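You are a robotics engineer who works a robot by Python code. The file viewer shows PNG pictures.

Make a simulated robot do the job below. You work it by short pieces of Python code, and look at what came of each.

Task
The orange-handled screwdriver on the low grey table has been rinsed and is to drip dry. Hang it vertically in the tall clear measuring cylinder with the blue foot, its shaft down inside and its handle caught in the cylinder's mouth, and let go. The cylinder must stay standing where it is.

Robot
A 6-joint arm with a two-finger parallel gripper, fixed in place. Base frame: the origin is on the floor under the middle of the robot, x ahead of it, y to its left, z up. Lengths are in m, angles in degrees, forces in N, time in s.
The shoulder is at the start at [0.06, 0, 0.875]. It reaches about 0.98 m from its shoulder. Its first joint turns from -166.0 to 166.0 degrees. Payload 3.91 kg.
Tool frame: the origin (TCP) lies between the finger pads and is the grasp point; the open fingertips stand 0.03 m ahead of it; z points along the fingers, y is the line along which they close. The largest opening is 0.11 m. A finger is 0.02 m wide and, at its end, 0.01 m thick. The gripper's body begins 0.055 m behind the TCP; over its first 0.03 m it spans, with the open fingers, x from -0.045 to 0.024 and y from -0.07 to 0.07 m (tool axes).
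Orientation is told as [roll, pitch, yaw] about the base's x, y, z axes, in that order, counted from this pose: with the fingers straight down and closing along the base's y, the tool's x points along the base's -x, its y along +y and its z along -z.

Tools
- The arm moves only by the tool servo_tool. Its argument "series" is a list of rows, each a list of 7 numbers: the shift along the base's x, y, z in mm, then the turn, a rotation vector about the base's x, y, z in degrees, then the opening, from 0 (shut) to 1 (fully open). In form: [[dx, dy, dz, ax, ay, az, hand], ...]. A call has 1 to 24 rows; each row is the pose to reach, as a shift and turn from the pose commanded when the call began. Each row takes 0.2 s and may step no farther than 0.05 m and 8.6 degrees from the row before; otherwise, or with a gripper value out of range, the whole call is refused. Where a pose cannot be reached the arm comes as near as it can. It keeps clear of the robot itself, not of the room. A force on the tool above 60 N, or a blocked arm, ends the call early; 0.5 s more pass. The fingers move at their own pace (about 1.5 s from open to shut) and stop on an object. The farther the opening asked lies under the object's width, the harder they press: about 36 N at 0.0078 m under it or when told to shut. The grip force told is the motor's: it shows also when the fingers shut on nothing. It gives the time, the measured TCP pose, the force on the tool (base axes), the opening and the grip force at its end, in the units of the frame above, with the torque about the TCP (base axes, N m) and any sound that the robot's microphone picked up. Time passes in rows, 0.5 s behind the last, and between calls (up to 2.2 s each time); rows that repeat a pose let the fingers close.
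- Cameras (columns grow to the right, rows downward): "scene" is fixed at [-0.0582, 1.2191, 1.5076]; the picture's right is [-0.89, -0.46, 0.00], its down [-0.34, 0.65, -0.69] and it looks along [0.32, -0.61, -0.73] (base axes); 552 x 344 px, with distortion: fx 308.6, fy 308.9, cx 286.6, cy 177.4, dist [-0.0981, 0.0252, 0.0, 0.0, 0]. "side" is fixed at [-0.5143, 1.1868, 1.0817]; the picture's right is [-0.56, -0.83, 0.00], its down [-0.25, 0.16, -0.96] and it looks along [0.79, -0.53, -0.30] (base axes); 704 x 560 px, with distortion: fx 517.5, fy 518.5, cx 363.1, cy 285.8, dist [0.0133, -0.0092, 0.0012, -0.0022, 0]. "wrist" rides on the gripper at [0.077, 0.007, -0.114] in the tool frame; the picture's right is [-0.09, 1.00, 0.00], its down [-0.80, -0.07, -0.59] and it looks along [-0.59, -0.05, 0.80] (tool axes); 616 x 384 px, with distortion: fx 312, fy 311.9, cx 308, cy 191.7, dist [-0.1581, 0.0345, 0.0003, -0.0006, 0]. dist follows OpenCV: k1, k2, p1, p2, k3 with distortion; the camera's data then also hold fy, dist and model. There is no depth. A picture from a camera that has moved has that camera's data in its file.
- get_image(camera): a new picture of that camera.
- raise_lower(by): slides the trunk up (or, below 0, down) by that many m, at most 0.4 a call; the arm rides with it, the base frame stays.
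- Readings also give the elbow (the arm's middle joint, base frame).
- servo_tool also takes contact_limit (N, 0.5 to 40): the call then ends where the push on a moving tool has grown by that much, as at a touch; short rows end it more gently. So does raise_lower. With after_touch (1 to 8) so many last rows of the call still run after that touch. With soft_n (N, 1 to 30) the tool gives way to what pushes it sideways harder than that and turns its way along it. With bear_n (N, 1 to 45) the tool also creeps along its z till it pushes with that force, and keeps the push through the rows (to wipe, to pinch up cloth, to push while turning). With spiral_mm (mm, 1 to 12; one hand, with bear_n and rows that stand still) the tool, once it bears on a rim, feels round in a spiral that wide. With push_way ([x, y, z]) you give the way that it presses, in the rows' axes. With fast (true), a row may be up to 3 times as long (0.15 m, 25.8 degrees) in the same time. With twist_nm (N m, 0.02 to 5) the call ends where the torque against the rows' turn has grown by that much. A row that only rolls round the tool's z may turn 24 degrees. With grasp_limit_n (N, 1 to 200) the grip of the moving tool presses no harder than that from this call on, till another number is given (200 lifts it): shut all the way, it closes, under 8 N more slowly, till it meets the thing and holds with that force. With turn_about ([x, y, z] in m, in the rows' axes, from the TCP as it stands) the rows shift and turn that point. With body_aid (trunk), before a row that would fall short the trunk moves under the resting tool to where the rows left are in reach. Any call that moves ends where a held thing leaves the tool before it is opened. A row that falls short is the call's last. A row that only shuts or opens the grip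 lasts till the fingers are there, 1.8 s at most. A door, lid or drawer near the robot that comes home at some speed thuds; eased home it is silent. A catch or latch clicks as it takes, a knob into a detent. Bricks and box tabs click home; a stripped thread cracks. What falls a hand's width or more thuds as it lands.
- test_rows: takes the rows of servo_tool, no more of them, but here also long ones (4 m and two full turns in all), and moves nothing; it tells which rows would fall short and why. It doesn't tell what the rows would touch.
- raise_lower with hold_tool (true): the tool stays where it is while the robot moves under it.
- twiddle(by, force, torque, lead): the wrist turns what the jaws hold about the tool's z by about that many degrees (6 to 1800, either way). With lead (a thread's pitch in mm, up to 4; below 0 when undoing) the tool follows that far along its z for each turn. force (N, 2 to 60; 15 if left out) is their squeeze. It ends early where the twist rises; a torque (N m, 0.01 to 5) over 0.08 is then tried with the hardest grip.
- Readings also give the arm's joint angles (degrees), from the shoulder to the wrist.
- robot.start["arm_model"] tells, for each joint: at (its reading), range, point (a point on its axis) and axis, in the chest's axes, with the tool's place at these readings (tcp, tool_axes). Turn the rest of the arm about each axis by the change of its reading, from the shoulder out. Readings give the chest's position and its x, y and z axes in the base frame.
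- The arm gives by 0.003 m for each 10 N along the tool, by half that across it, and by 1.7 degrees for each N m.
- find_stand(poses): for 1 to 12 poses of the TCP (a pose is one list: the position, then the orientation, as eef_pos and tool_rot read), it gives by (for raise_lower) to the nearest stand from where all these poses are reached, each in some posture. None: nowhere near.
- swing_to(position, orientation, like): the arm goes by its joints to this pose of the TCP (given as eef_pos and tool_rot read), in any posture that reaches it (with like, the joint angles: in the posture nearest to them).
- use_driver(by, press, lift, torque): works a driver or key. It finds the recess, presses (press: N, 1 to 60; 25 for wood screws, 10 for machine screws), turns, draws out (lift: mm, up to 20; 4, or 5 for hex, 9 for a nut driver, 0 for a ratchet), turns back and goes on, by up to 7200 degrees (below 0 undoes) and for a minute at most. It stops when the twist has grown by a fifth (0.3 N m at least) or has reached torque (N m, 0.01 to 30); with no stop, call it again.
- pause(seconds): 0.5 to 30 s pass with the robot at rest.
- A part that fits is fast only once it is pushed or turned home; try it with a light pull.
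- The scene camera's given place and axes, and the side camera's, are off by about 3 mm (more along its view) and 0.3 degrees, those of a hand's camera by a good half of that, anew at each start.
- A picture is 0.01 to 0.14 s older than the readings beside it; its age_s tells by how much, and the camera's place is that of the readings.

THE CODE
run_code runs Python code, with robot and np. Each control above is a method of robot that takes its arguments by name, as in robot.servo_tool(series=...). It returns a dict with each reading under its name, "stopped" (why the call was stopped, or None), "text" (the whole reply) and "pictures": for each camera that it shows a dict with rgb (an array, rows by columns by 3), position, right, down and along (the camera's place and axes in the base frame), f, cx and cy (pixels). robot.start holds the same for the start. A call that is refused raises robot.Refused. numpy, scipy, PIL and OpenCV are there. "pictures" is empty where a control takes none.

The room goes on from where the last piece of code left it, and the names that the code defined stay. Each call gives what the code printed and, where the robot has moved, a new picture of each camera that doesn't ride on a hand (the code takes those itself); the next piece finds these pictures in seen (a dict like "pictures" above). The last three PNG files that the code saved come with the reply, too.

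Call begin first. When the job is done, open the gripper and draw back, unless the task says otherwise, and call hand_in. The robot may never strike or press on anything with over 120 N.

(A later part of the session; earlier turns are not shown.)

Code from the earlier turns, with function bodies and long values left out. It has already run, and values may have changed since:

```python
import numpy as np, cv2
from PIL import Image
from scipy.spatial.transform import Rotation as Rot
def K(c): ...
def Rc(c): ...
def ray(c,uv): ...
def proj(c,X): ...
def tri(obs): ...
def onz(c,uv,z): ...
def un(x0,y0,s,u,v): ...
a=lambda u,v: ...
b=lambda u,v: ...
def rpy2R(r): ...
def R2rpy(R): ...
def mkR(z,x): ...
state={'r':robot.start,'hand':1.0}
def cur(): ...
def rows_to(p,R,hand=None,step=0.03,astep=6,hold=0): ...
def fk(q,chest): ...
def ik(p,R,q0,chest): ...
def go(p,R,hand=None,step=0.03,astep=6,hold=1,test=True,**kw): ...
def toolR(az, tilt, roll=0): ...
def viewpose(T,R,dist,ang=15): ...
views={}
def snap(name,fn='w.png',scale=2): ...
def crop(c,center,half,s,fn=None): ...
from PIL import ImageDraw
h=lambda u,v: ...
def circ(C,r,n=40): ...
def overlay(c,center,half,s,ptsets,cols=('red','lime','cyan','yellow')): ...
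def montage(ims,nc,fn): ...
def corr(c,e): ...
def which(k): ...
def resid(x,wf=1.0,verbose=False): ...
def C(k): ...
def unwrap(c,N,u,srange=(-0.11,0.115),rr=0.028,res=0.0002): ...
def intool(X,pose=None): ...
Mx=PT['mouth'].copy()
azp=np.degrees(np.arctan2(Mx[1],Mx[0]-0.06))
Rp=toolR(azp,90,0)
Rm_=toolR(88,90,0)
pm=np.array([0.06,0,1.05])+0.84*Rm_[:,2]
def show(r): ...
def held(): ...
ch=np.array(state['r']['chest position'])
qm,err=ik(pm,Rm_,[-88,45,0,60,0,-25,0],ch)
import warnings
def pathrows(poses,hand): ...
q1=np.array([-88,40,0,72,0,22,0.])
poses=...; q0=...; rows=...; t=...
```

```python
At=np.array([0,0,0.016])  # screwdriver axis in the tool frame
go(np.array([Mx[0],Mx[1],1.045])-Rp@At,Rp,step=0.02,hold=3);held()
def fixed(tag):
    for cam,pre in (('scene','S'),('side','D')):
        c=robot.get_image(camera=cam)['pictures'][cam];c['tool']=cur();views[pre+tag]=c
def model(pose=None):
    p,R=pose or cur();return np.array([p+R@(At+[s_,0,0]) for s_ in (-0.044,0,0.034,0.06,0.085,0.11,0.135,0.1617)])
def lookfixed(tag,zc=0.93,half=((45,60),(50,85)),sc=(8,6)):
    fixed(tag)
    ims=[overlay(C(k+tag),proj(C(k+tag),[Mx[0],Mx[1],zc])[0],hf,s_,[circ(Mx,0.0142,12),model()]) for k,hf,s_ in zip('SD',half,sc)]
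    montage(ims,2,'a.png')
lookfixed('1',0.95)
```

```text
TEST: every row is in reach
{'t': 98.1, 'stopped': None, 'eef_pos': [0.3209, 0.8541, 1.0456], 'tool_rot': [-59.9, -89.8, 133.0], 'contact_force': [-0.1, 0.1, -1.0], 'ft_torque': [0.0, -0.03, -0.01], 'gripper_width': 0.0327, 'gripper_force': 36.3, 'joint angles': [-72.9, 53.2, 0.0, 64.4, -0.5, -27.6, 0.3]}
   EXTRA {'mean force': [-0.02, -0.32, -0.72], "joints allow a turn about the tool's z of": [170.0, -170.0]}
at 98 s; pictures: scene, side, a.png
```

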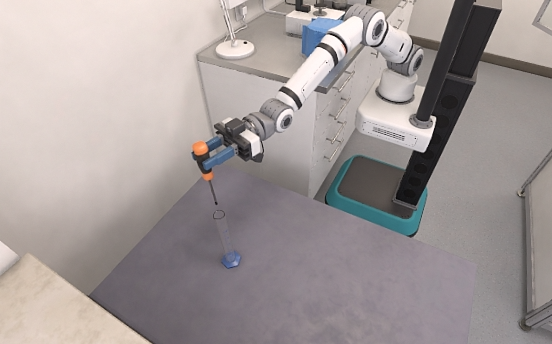

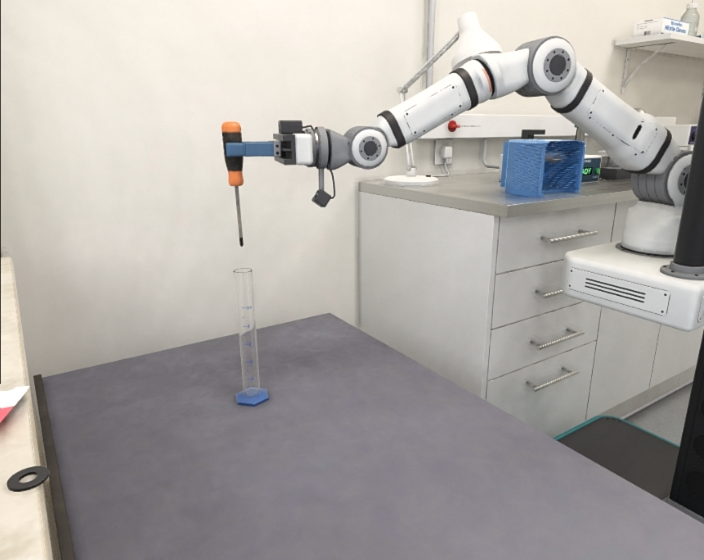

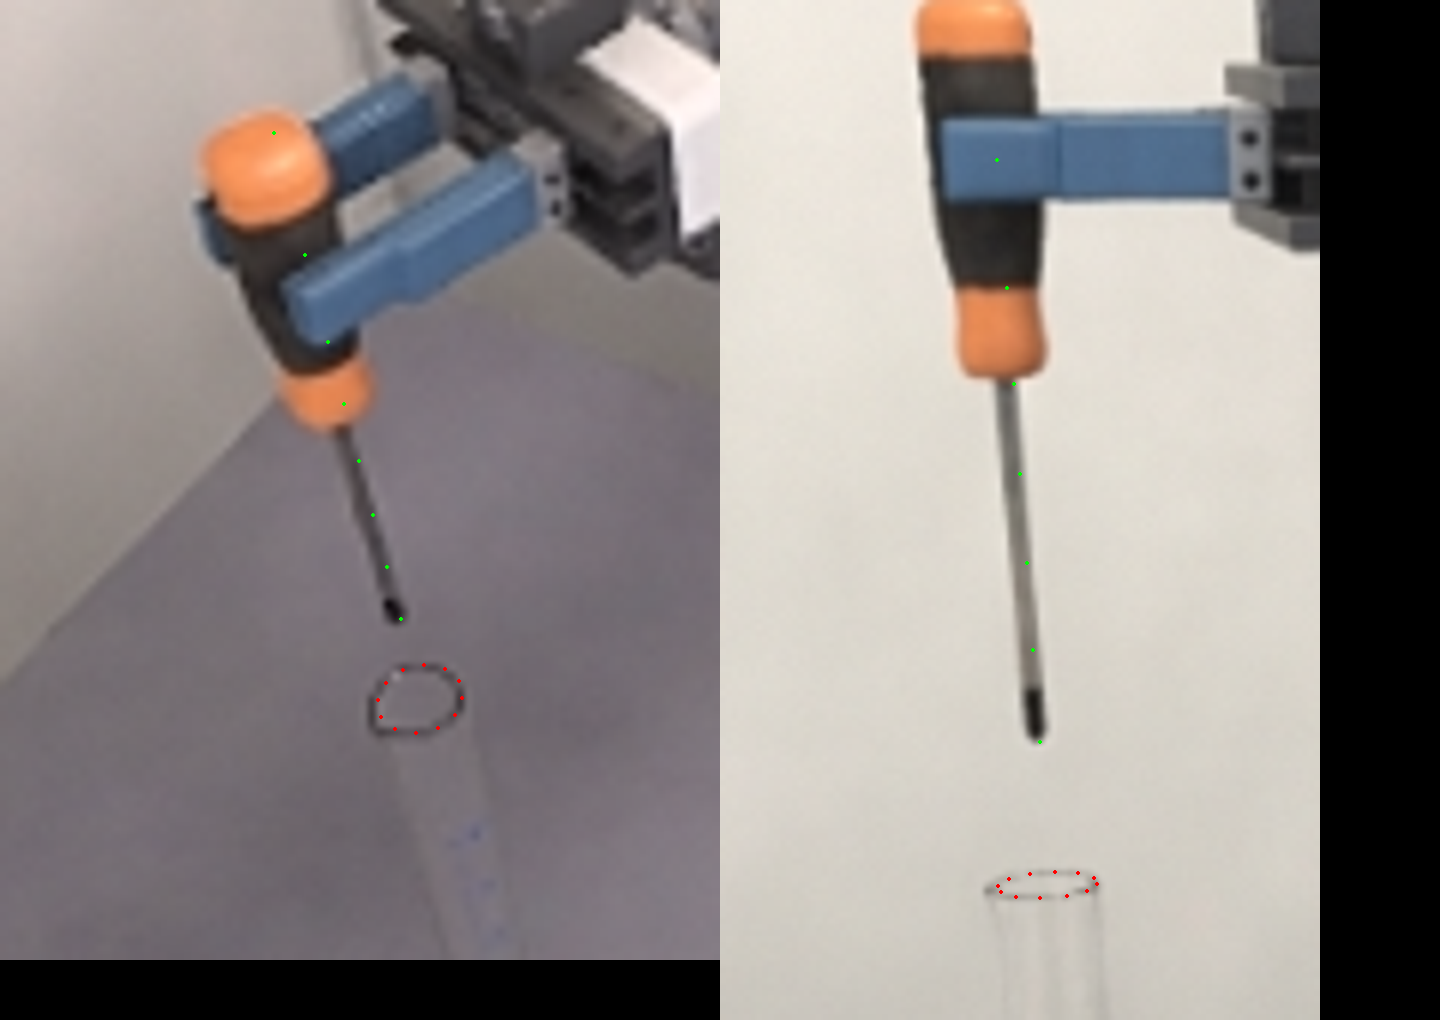

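```python
def grab(cam,n=4):
    cs=[robot.get_image(camera=cam)['pictures'][cam] for _ in range(n)]
    c=dict(cs[-1]);c['rgb']=np.mean([x['rgb'].astype(float) for x in cs],0).round().astype(np.uint8);c['tool']=cur();return c
def rect(c,z0,z1,rr=0.03,res=0.00025,O=None):
    O=Mx if O is None else O
    v=np.array([O[0],O[1],0])-np.array([*c['position'][:2],0]);v/=np.linalg.norm(v);w=np.array([v[1],-v[0],0])
    ts=np.arange(-rr,rr+1e-9,res);zs=np.arange(z1,z0,-res)
    X=np.array([O[0],O[1],0])+ts[None,:,None]*w+zs[:,None,None]*np.array([0,0,1.])
    uv=proj(c,X.reshape(-1,3)).reshape(len(zs),len(ts),2).astype(np.float32)
    return cv2.remap(c['rgb'],uv[...,0],uv[...,1],cv2.INTER_CUBIC),ts,zs,w
def rectim(c,z0,z1,rr=0.03,res=0.00025,gain=1):
    img,ts,zs,w=rect(c,z0,z1,rr,res)
    if gain!=1: img=np.clip((img.astype(float)-np.median(img))*gain+150,0,255).astype(np.uint8)
    im=Image.fromarray(img);d=ImageDraw.Draw(im)
    for z in np.arange(np.ceil(z0*100)/100,z1,0.01):
        y=(z1-z)/res
        for t_ in (-0.015,0,0.015):
            x=(t_+rr)/res;d.ellipse((x-1,y-1,x+1,y+1),fill='red' if t_==0 else 'lime')
        d.text((1,y-5),'%.2f'%z,fill='blue')
    return im
def centres(c,zlist,rr=0.025):
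    img,ts,zs,w=rect(c,min(zlist)-0.004,max(zlist)+0.004,rr);img=img.astype(float);out=[]
    for z in zlist:
        row=img[np.abs(zs-z)<0.002].mean(0);bg=np.median(np.r_[row[:12],row[-12:]],0)
        dv=np.linalg.norm(row-bg,axis=1);m=np.where(dv>0.5*np.percentile(dv[dv>0.3*dv.max()],50))[0]
        out.append((z,round((ts[m[0]]+ts[m[-1]])*500,2),round((ts[m[-1]]-ts[m[0]])*1000,1)))
    return out,w
views['D2']=grab('side');views['S2']=grab('scene')
print(centres(C('D2'),[1.075,1.065,1.02,1.005,0.997,0.97,0.95,0.93,0.91,0.895]))
print(centres(C('S2'),[0.997,0.96,0.94,0.92,0.90,0.89]))
montage([rectim(C('D2'),0.80,1.10),rectim(C('S2'),0.80,1.10),rectim(C('D2'),0.58,0.88,gain=2),rectim(C('S2'),0.58,0.88,gain=3)],4,'a.png')
```

```text
([(1.075, np.float64(-3.12), np.float64(29.8)), (1.065, np.float64(-3.0), np.float64(29.5)), (1.02, np.float64(-2.37), np.float64(25.8)), (1.005, np.float64(-1.87), np.float64(22.3)), (0.997, np.float64(-1.75), np.float64(24.0)), (0.97, np.float64(-1.62), np.float64(5.8)), (0.95, np.float64(-1.25), np.float64(5.5)), (0.93, np.float64(-1.0), np.float64(5.0)), (0.91, np.float64(-0.62), np.float64(5.8)), (0.895, np.float64(-0.5), np.float64(5.5))], array([-0.3519, -0.936 ,  0.    ]))
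([(0.997, np.float64(-2.87), np.float64(25.8)), (0.96, np.float64(-1.62), np.float64(5.3)), (0.94, np.float64(-1.75), np.float64(6.0)), (0.92, np.float64(-1.0), np.float64(5.0)), (0.9, np.float64(-0.87), np.float64(5.8)), (0.89, np.float64(-0.87), np.float64(5.8))], array([-0.672 , -0.7406,  0.    ]))
at 98 s; pictures: a.png
```

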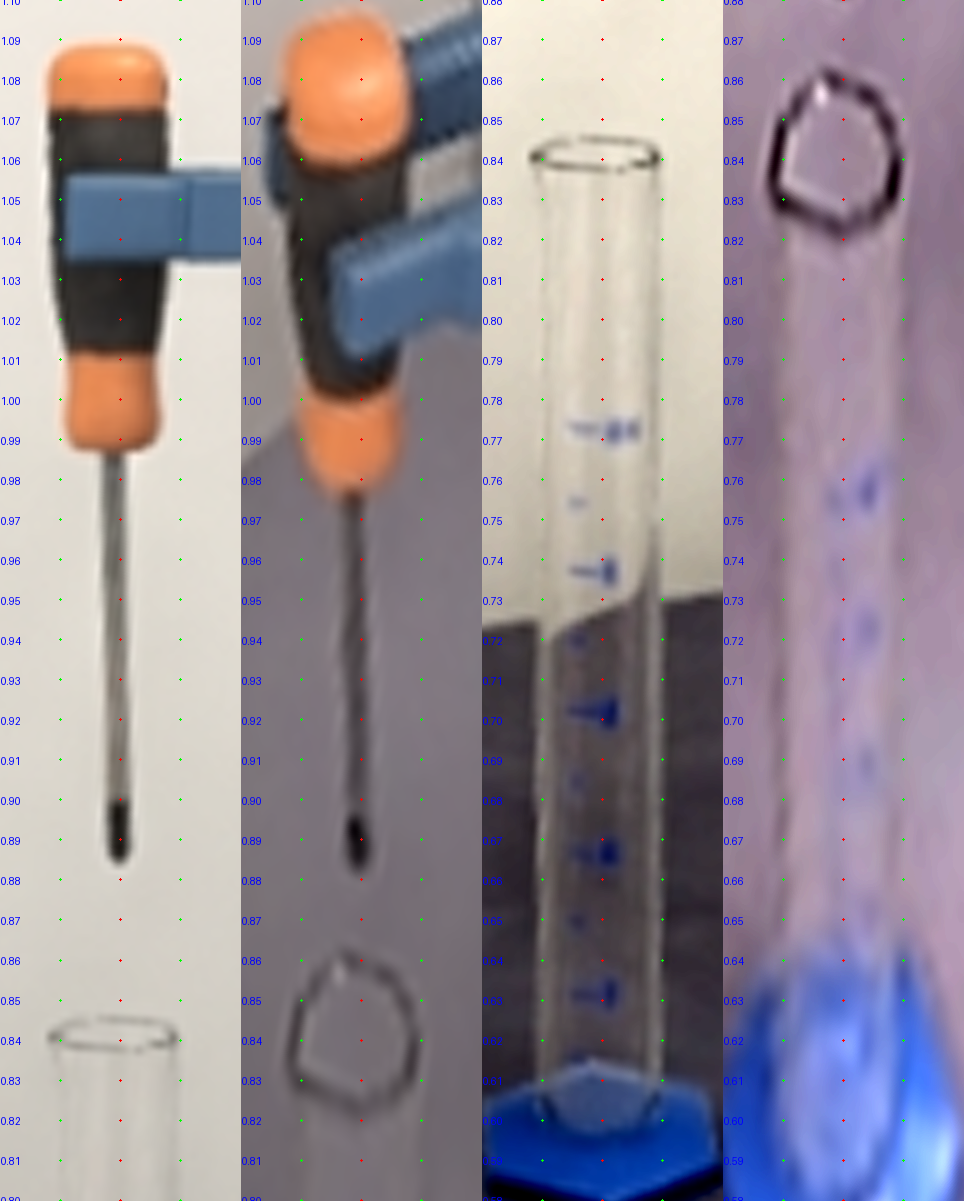

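```python
radv=np.array([np.cos(np.radians(azp)),np.sin(np.radians(azp)),0]);tanv=np.array([-radv[1],radv[0],0])
Q=Rot.from_rotvec(np.cross(radv*0.0145+[0,0,1],[0,0,1]));print(Q.as_rotvec(degrees=True))
rv=Q.as_rotvec(degrees=True)
sh=(Q.apply([0,0,0.058]-0.016*radv)-([0,0,0.058]-0.016*radv))*1000-1.2*radv;print(sh)
rows=[[*map(float,sh*min(1,k/2)+[0,0,-7*max(0,k-2)]),*map(float,rv*min(1,k/2)),0.0] for k in range(1,13)];rows+=[rows[-1]]*2
show(robot.servo_tool(series=rows,contact_limit=3));held()
views['D3']=grab('side');views['S3']=grab('scene')
print(centres(C('D3'),[1.005,0.995,0.95,0.935,0.927,0.90,0.88,0.86]))
montage([rectim(C('D3'),0.78,1.03),rectim(C('S3'),0.78,1.03)],2,'a.png')
```

```text
[ 0.7944 -0.2432  0.    ]
[-0.597  -1.9499 -0.2381]
{'t': 101.9, 'stopped': None, 'eef_pos': [0.3218, 0.8519, 0.9756], 'tool_rot': [-164.4, -89.4, -122.2], 'contact_force': [0.0, 0.3, -1.2], 'ft_torque': [-0.03, 0.02, 0.0], 'gripper_width': 0.0327, 'gripper_force': 35.6, 'joint angles': [-72.9, 58.6, 0.0, 66.0, -0.5, -35.2, 0.2]}
   EXTRA {'mean force': [0.49, -0.14, -0.69], "joints allow a turn about the tool's z of": [170.0, -170.0]}
([(1.005, np.float64(-1.75), np.float64(29.5)), (0.995, np.float64(-1.5), np.float64(29.5)), (0.95, np.float64(-1.37), np.float64(25.8)), (0.935, np.float64(-1.25), np.float64(22.5)), (0.927, np.float64(-1.0), np.float64(24.0)), (0.9, np.float64(-1.0), np.float64(5.5)), (0.88, np.float64(-1.12), np.float64(5.8)), (0.86, np.float64(-1.25), np.float64(5.5))], array([-0.3519, -0.936 ,  0.    ]))
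at 102 s; pictures: scene, side, a.png
```

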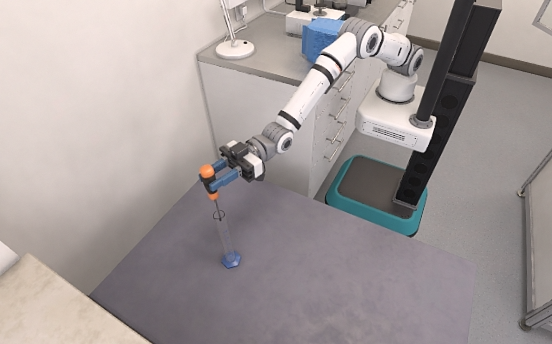

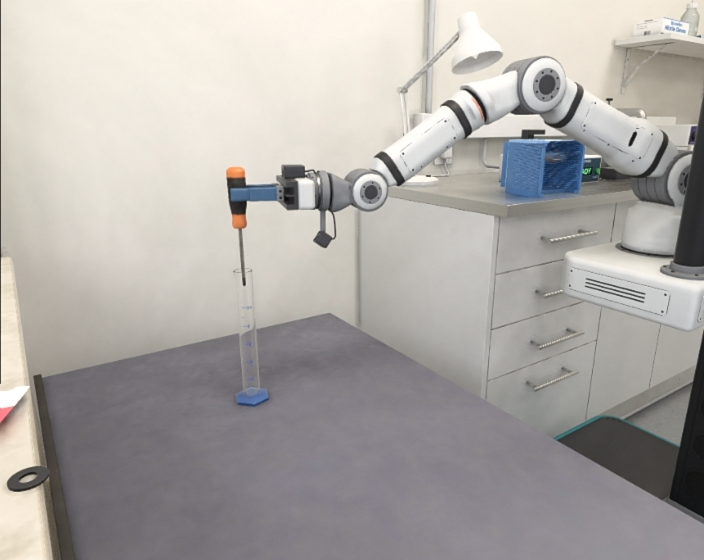

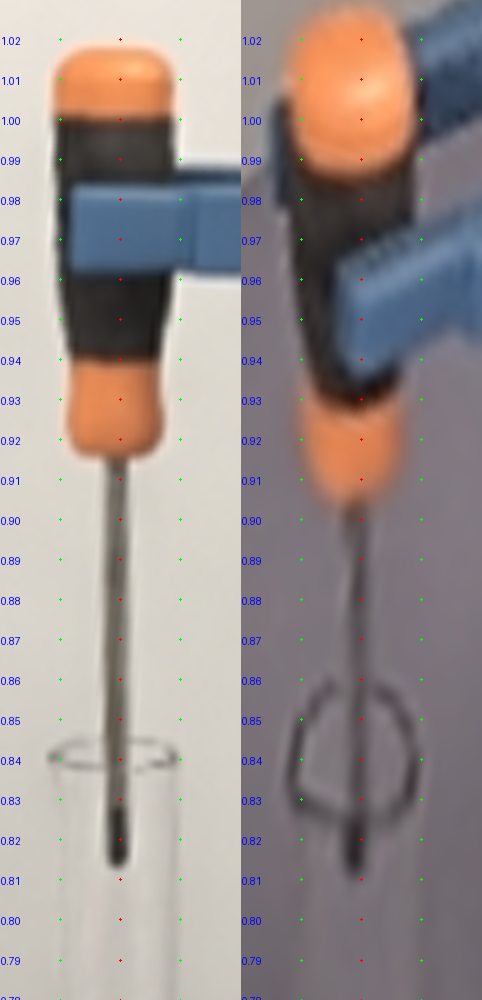

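```python
sh=-0.5*radv
rows=[[*map(float,sh+[0,0,-6.4*k]),0,0,0,0.0] for k in range(1,11)];rows+=[rows[-1]]*3
show(robot.servo_tool(series=rows,contact_limit=3));held()
def look3(tag,z0=0.80,z1=0.90):
    views['D'+tag]=grab('side');views['S'+tag]=grab('scene');views['w'+tag]=grab('wrist')
    montage([rectim(C('D'+tag),z0,z1,res=0.00015,gain=1.0),rectim(C('S'+tag),z0,z1,res=0.00015),rectim(C('w'+tag),z0,z1,res=0.00015)],3,'a.png')
    crop(views['w'+tag],(298,60),(70,60),7,'w.png')
look3('4')
print(centres(C('D4'),[0.94,0.93,0.885,0.87,0.862,0.848]))
```

```text
{'t': 105.3, 'stopped': None, 'eef_pos': [0.3225, 0.8513, 0.9116], 'tool_rot': [-165.1, -89.3, -121.9], 'contact_force': [0.4, -0.8, -0.5], 'ft_torque': [-0.03, 0.01, 0.0], 'gripper_width': 0.0327, 'gripper_force': 36.3, 'joint angles': [-72.8, 64.3, 0.0, 65.2, -0.5, -40.1, 0.2]}
   EXTRA {'mean force': [-0.09, -0.07, -0.81], "joints allow a turn about the tool's z of": [170.0, -170.0]}
([(0.94, np.float64(-0.62), np.float64(30.3)), (0.93, np.float64(-0.75), np.float64(29.5)), (0.885, np.float64(-0.5), np.float64(25.0)), (0.87, np.float64(-0.5), np.float64(22.5)), (0.862, np.float64(-0.5), np.float64(24.0)), (0.848, np.float64(-0.62), np.float64(5.3))], array([-0.3519, -0.936 ,  0.    ]))
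at 105 s; pictures: scene, side, a.png, w.png
```

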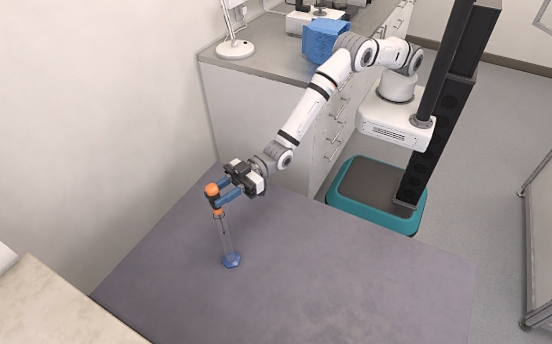

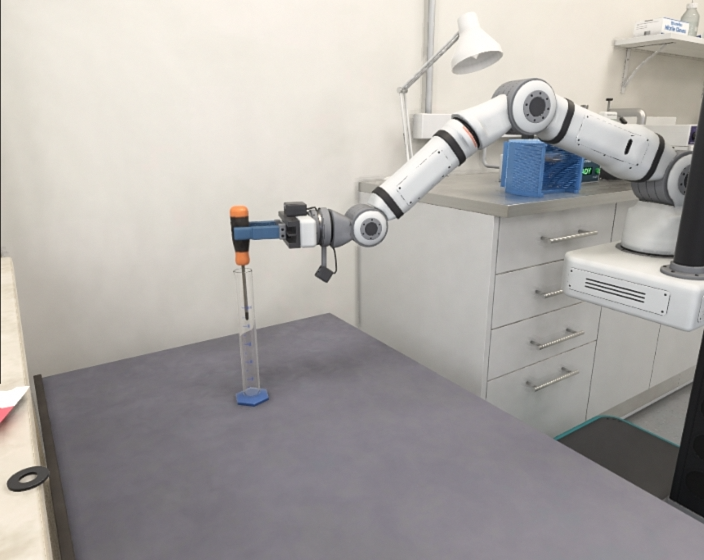

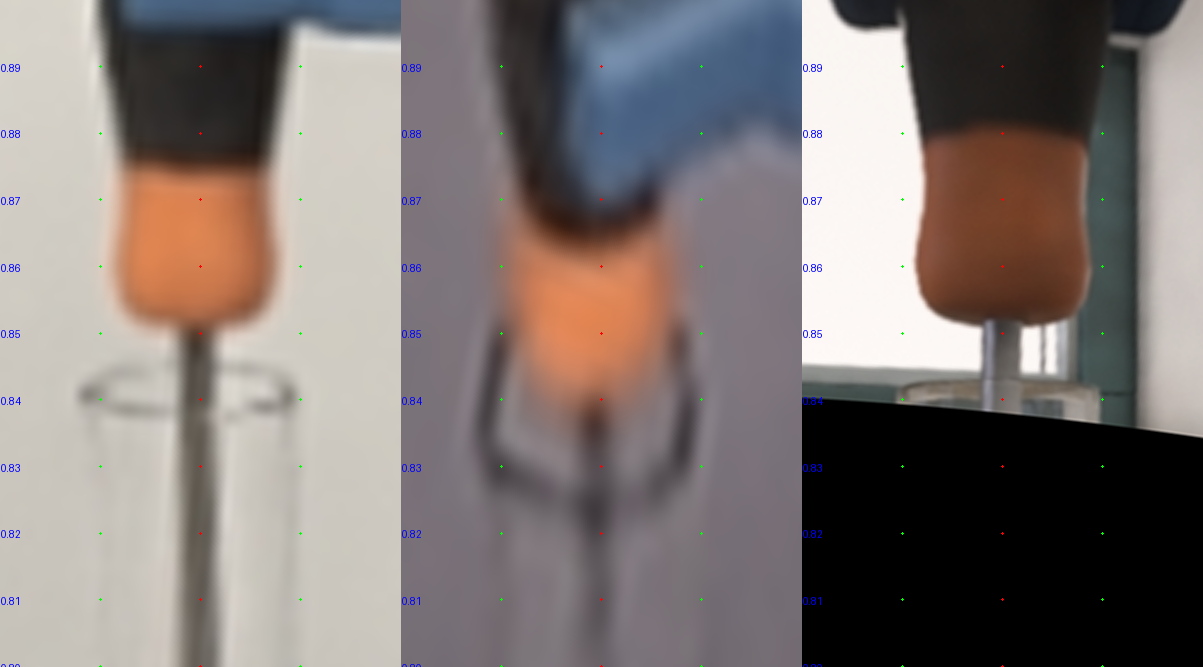

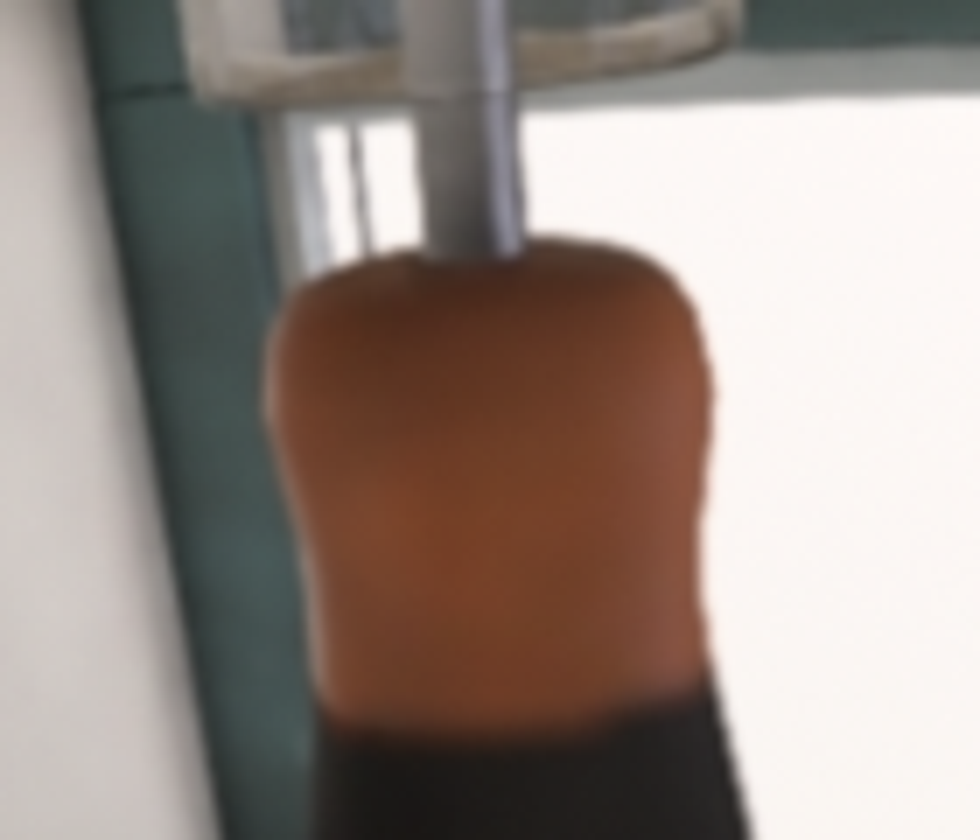

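```python
sh=0.6*tanv
rows=[[*map(float,sh+[0,0,-1.0*k]),0,0,0,0.0] for k in range(1,16)];rows+=[rows[-1]]*3
show(robot.servo_tool(series=rows,contact_limit=1.5));held()
show(robot.pause(seconds=1.5))
look3('5')
```

```text
{'t': 108.8, 'stopped': "stopped in row 15: the force on the tool changed by as much as was asked; the commanded pose now lies on the row's line, as far along as the tool got", 'eef_pos': [0.3224, 0.8525, 0.9], 'tool_rot': [-167.3, -89.5, -119.6], 'contact_force': [0.0, -0.8, 0.4], 'ft_torque': [0.02, 0.01, -0.01], 'gripper_width': 0.0327, 'gripper_force': 36.0, 'joint angles': [-72.9, 65.6, 0.0, 64.5, -0.3, -40.8, 0.1]}
   EXTRA {"joints allow a turn about the tool's z of": [170.0, -170.0], 'stopped in row 15': "the force on the tool changed by as much as was asked; the commanded pose now lies on the row's line, as far along as the tool got"}
{'t': 110.3, 'stopped': None, 'eef_pos': [0.3224, 0.8525, 0.9], 'tool_rot': [-167.0, -89.4, -119.8], 'contact_force': [0.6, -0.1, 0.7], 'ft_torque': [-0.01, -0.02, 0.02], 'gripper_width': 0.0327, 'gripper_force': 35.9, 'joint angles': [-72.9, 65.6, 0.0, 64.5, -0.3, -40.8, 0.1]}
   EXTRA {'mean force': [0.04, -0.17, 0.73]}
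at 110 s; pictures: scene, side, a.png, w.png
```

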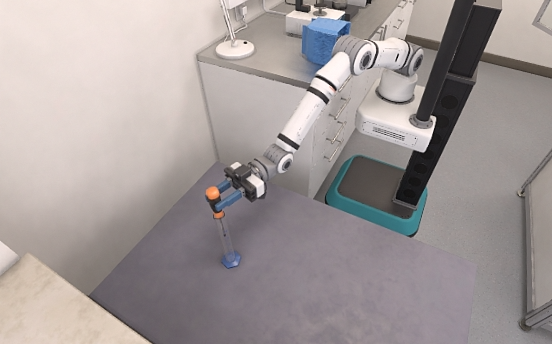

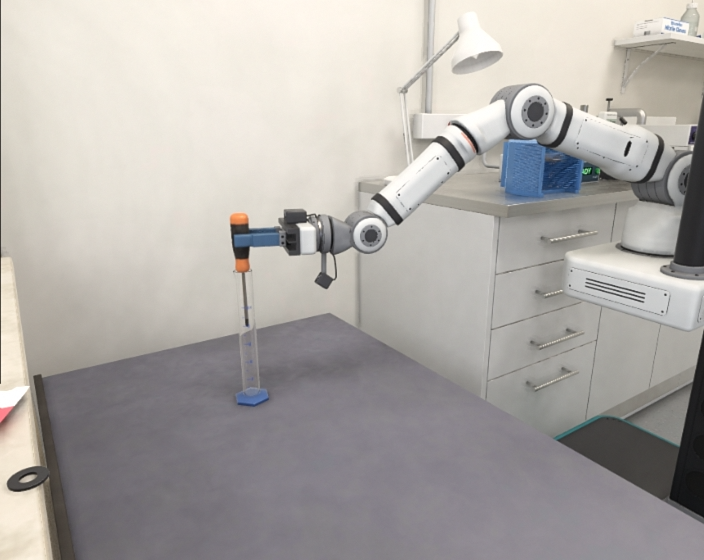

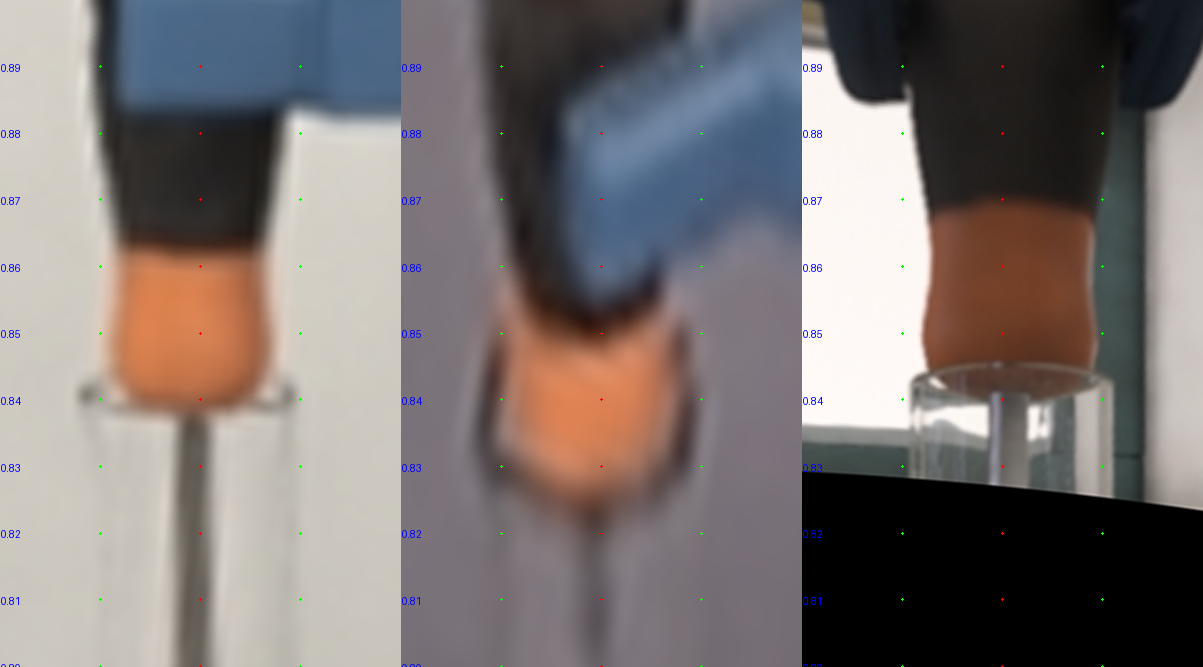

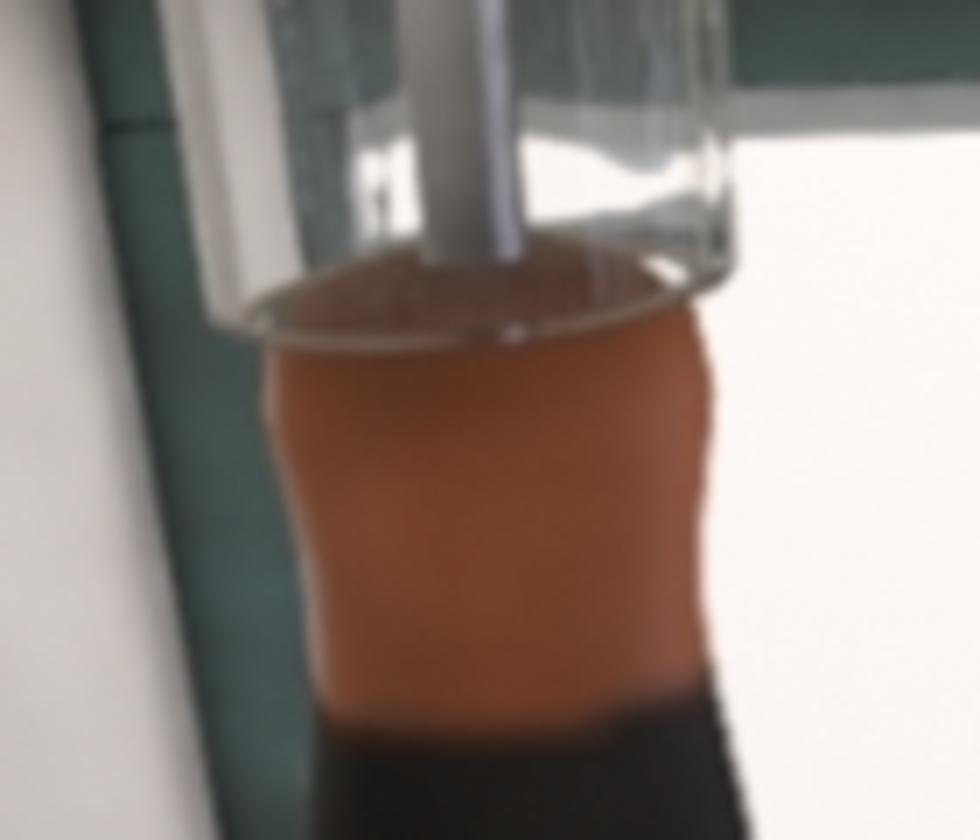

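```python
sh=-1.0*radv
rows=[[0,0,1.5,0,0,0,0.0],[0,0,3,0,0,0,0.0],[0,0,3,0,0,0,0.0]]+[[*map(float,sh+[0,0,3]),0,0,0,0.0]]*4
show(robot.servo_tool(series=rows));held()
look3('6');Image.open('a.png').save('b.png')
rows=[[0,0,-0.5*k,0,0,0,0.0] for k in range(1,21)];rows+=[rows[-1]]*2
show(robot.servo_tool(series=rows,contact_limit=1.8));held()
show(robot.pause(seconds=1.5))
look3('7')
```

```text
{'t': 111.8, 'stopped': None, 'eef_pos': [0.3211, 0.8517, 0.9016], 'tool_rot': [-165.0, -89.4, -121.8], 'contact_force': [-0.1, -0.1, -0.2], 'ft_torque': [0.03, -0.02, 0.0], 'gripper_width': 0.0327, 'gripper_force': 35.6, 'joint angles': [-72.9, 65.2, 0.0, 65.0, -0.3, -40.8, 0.1]}
   EXTRA {'mean force': [0.2, 0.09, -0.91], "joints allow a turn about the tool's z of": [170.0, -170.0]}
{'t': 114.4, 'stopped': "stopped in row 10: the force on the tool changed by as much as was asked; the commanded pose now lies on the row's line, as far along as the tool got", 'eef_pos': [0.3224, 0.8523, 0.8985], 'tool_rot': [-167.8, -89.3, -119.0], 'contact_force': [-0.8, 0.4, 0.1], 'ft_torque': [0.06, -0.02, -0.01], 'gripper_width': 0.0325, 'gripper_force': 36.7, 'joint angles': [-72.9, 65.5, 0.0, 64.8, -0.3, -41.0, 0.1]}
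   EXTRA {"joints allow a turn about the tool's z of": [170.0, -170.0], 'stopped in row 10': "the force on the tool changed by as much as was asked; the commanded pose now lies on the row's line, as far along as the tool got"}
{'t': 115.9, 'stopped': None, 'eef_pos': [0.3224, 0.8523, 0.8985], 'tool_rot': [-167.8, -89.3, -119.0], 'contact_force': [0.6, -0.4, 1.9], 'ft_torque': [0.04, -0.02, 0.0], 'gripper_width': 0.0325, 'gripper_force': 36.1, 'joint angles': [-72.9, 65.5, 0.0, 64.8, -0.3, -41.0, 0.1]}
   EXTRA {'mean force': [0.45, 0.31, 0.87]}
at 116 s; pictures: scene, side, b.png, a.png, w.png
```

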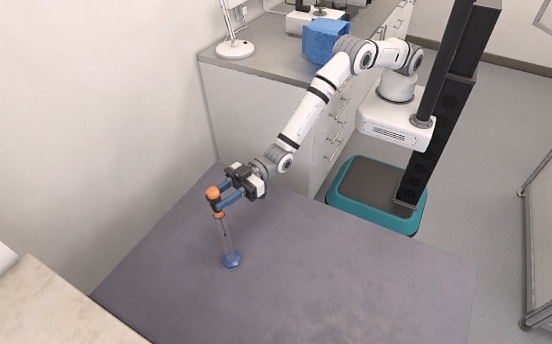

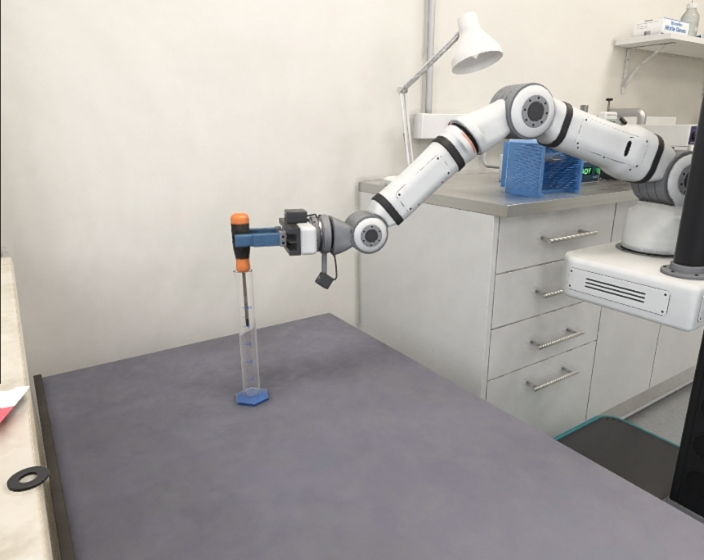

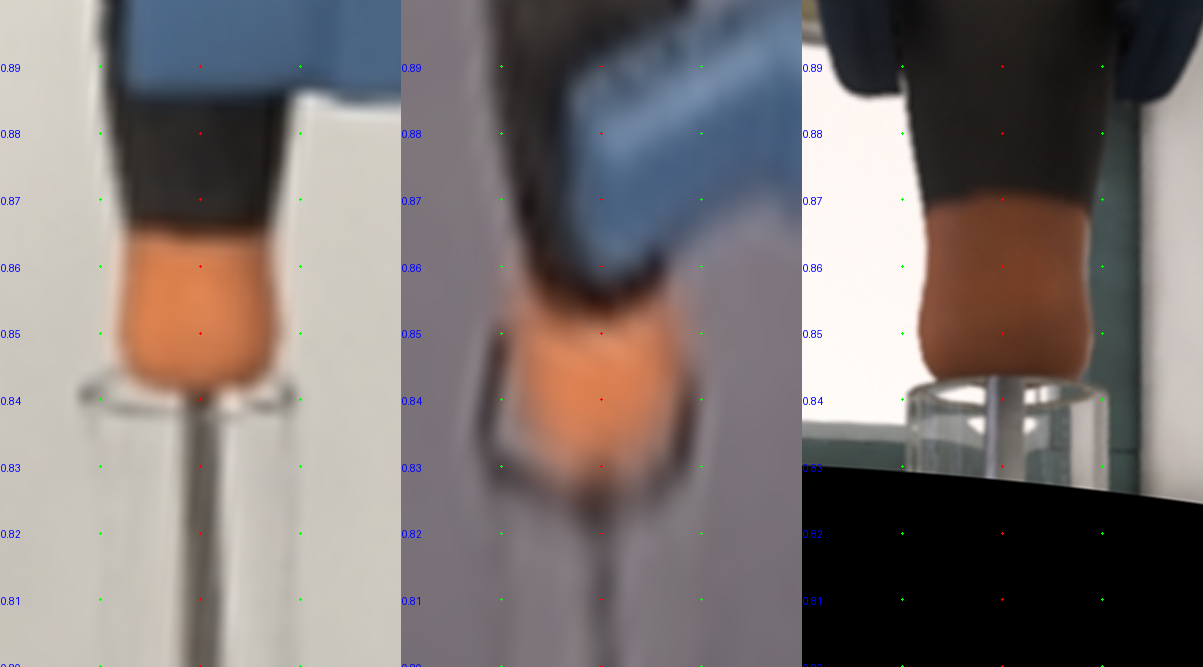

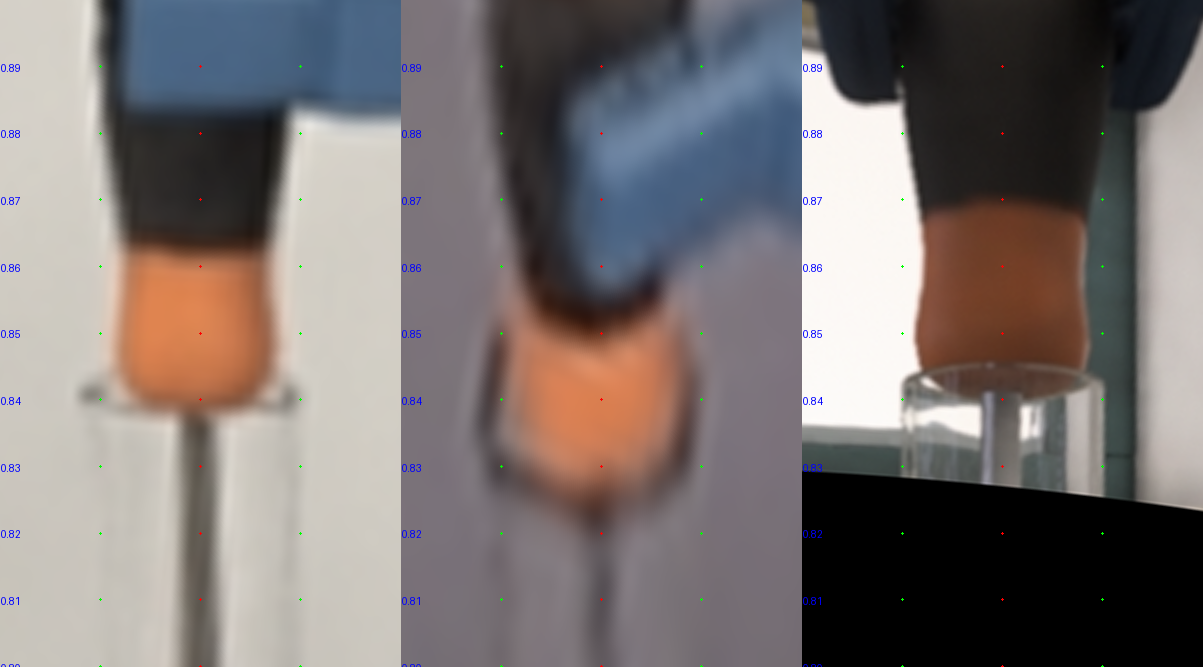

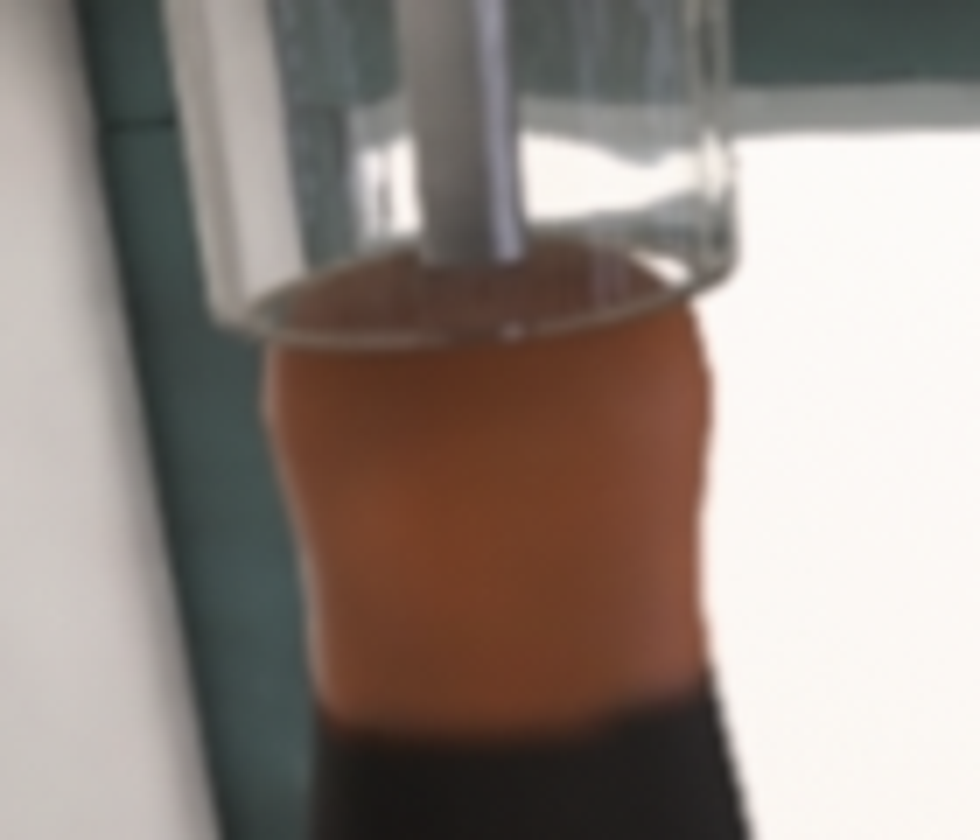

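```python
state['hand']=0.038/0.11
show(robot.servo_tool(series=[[0,0,0,0,0,0,state['hand']]]*4))
show(robot.pause(seconds=2))
look3('8',0.72,0.96)
montage([rectim(C(k+'8'),0.72,0.96,res=0.00025) for k in 'DS'],2,'a.png')
crop(views['w8'],(300,110),(90,110),4,'w.png')
```

```text
{'t': 116.8, 'stopped': None, 'eef_pos': [0.3224, 0.8524, 0.8983], 'tool_rot': [-167.7, -89.3, -119.1], 'contact_force': [0.1, -0.2, 0.7], 'ft_torque': [0.0, -0.01, 0.0], 'gripper_width': 0.0376, 'gripper_force': 0.1, 'joint angles': [-72.9, 65.5, 0.0, 64.8, -0.3, -41.0, 0.1]}
   EXTRA {'mean force': [-0.18, 0.03, 0.04], "joints allow a turn about the tool's z of": [170.0, -170.0]}
{'t': 118.8, 'stopped': None, 'eef_pos': [0.3224, 0.8524, 0.8983], 'tool_rot': [-167.8, -89.3, -119.0], 'contact_force': [0.5, 0.0, 1.0], 'ft_torque': [0.02, 0.0, 0.01], 'gripper_width': 0.0376, 'gripper_force': 0.1, 'joint angles': [-72.9, 65.5, 0.0, 64.8, -0.3, -41.0, 0.1]}
   EXTRA {'mean force': [-0.18, -0.05, -0.08]}
at 119 s; pictures: scene, side, a.png, w.png
```

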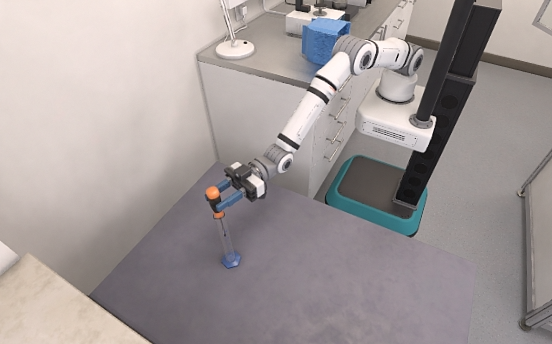

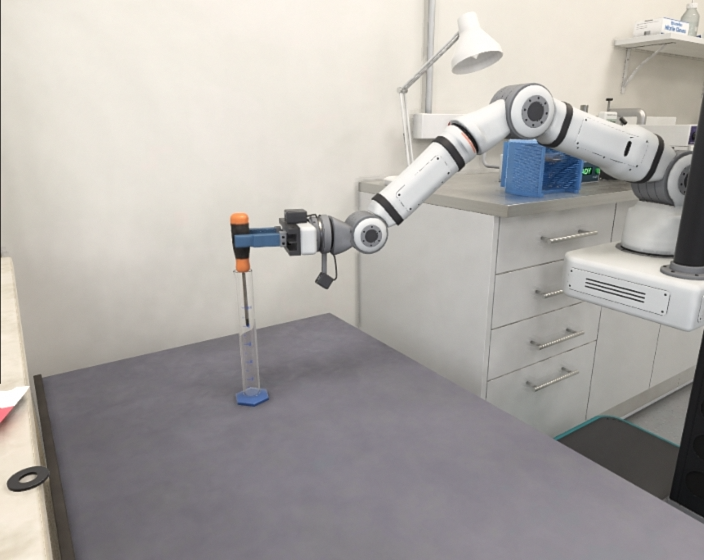

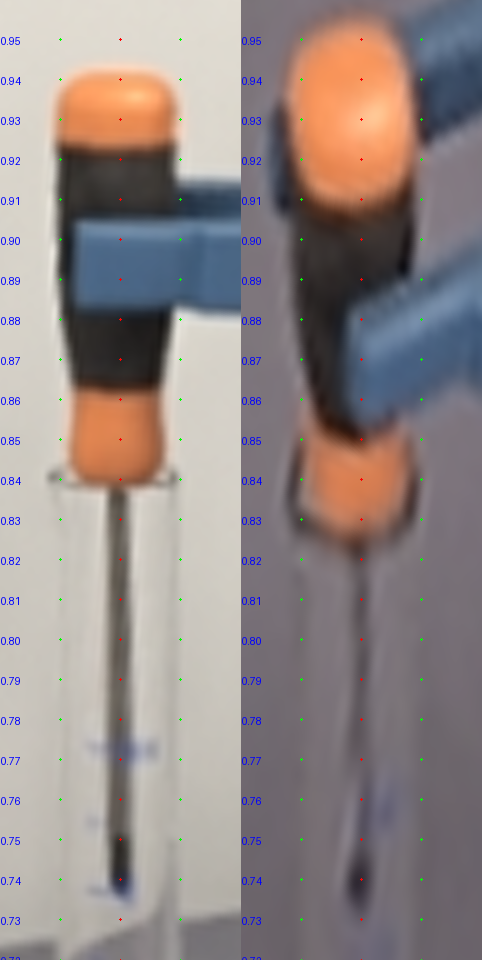

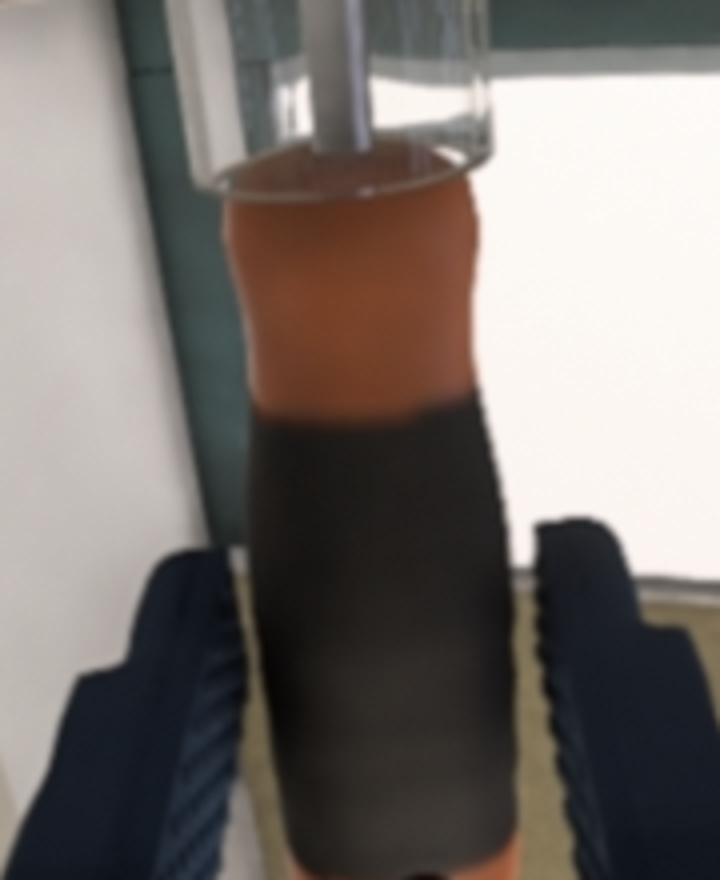

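```python
show(robot.servo_tool(series=[[0,0,0,0,0,0,v] for v in (0.45,0.6,0.8,1,1,1)]));state['hand']=1.0
rows=[[*map(float,-radv*d),0,0,0,1.0] for d in (5,12,22,35,50,70,90,110,110)]
print(robot.test_rows(series=rows)['text'])
show(robot.servo_tool(series=rows))
p,R=cur()
go(p-0.04*radv+[0,0,0.06],R,step=0.015,hold=1)
views['D9']=grab('side');views['S9']=grab('scene')
show(robot.pause(seconds=10))
views['D10']=grab('side');views['S10']=grab('scene');views['w10']=grab('wrist')
montage([rectim(C(k),0.57,0.96,rr=0.04,res=0.00035) for k in ('D0','D9','D10','S0','S10')],5,'a.png')
Image.fromarray(views['w10']['rgb']).resize((1232,768),Image.LANCZOS).save('w.png')
```

```text
{'t': 121.2, 'stopped': None, 'eef_pos': [0.3207, 0.8518, 0.8976], 'tool_rot': [-167.0, -89.3, -119.8], 'contact_force': [-0.5, -0.7, -0.2], 'ft_torque': [0.0, -0.01, -0.01], 'gripper_width': 0.1095, 'gripper_force': 0.0, 'joint angles': [-72.9, 65.5, 0.0, 65.0, -0.3, -41.1, 0.1]}
   EXTRA {'mean force': [-0.17, 0.02, -0.05], "joints allow a turn about the tool's z of": [170.0, -170.0]}
every row is in reach
{'t': 123.3, 'stopped': None, 'eef_pos': [0.2892, 0.7469, 0.8982], 'tool_rot': [-167.0, -89.3, -119.9], 'contact_force': [-0.4, 0.4, 0.6], 'ft_torque': [0.0, 0.0, 0.02], 'gripper_width': 0.1095, 'gripper_force': 0.1, 'joint angles': [-73.0, 53.1, 0.0, 93.9, -0.2, -57.7, 0.0]}
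   EXTRA {"joints allow a turn about the tool's z of": [170.0, -170.0]}
TEST: every row is in reach
{'t': 124.9, 'stopped': None, 'eef_pos': [0.2775, 0.7093, 0.9587], 'tool_rot': [-165.7, -89.3, -121.1], 'contact_force': [-0.6, -0.8, -0.7], 'ft_torque': [0.0, 0.01, -0.01], 'gripper_width': 0.1095, 'gripper_force': 0.1, 'joint angles': [-72.9, 42.9, 0.0, 103.5, -0.3, -56.9, 0.0]}
   EXTRA {"joints allow a turn about the tool's z of": [170.0, -170.0]}
{'t': 134.9, 'stopped': None, 'eef_pos': [0.2776, 0.7093, 0.9587], 'tool_rot': [-167.1, -89.2, -119.8], 'contact_force': [-0.4, 0.0, 0.7], 'ft_torque': [-0.02, 0.02, -0.04], 'gripper_width': 0.1095, 'gripper_force': 0.0, 'joint angles': [-72.9, 42.9, 0.0, 103.4, -0.3, -57.0, 0.0]}
   EXTRA {'mean force': [0.0, -0.05, -0.04]}
at 135 s; pictures: scene, side, a.png, w.png
```

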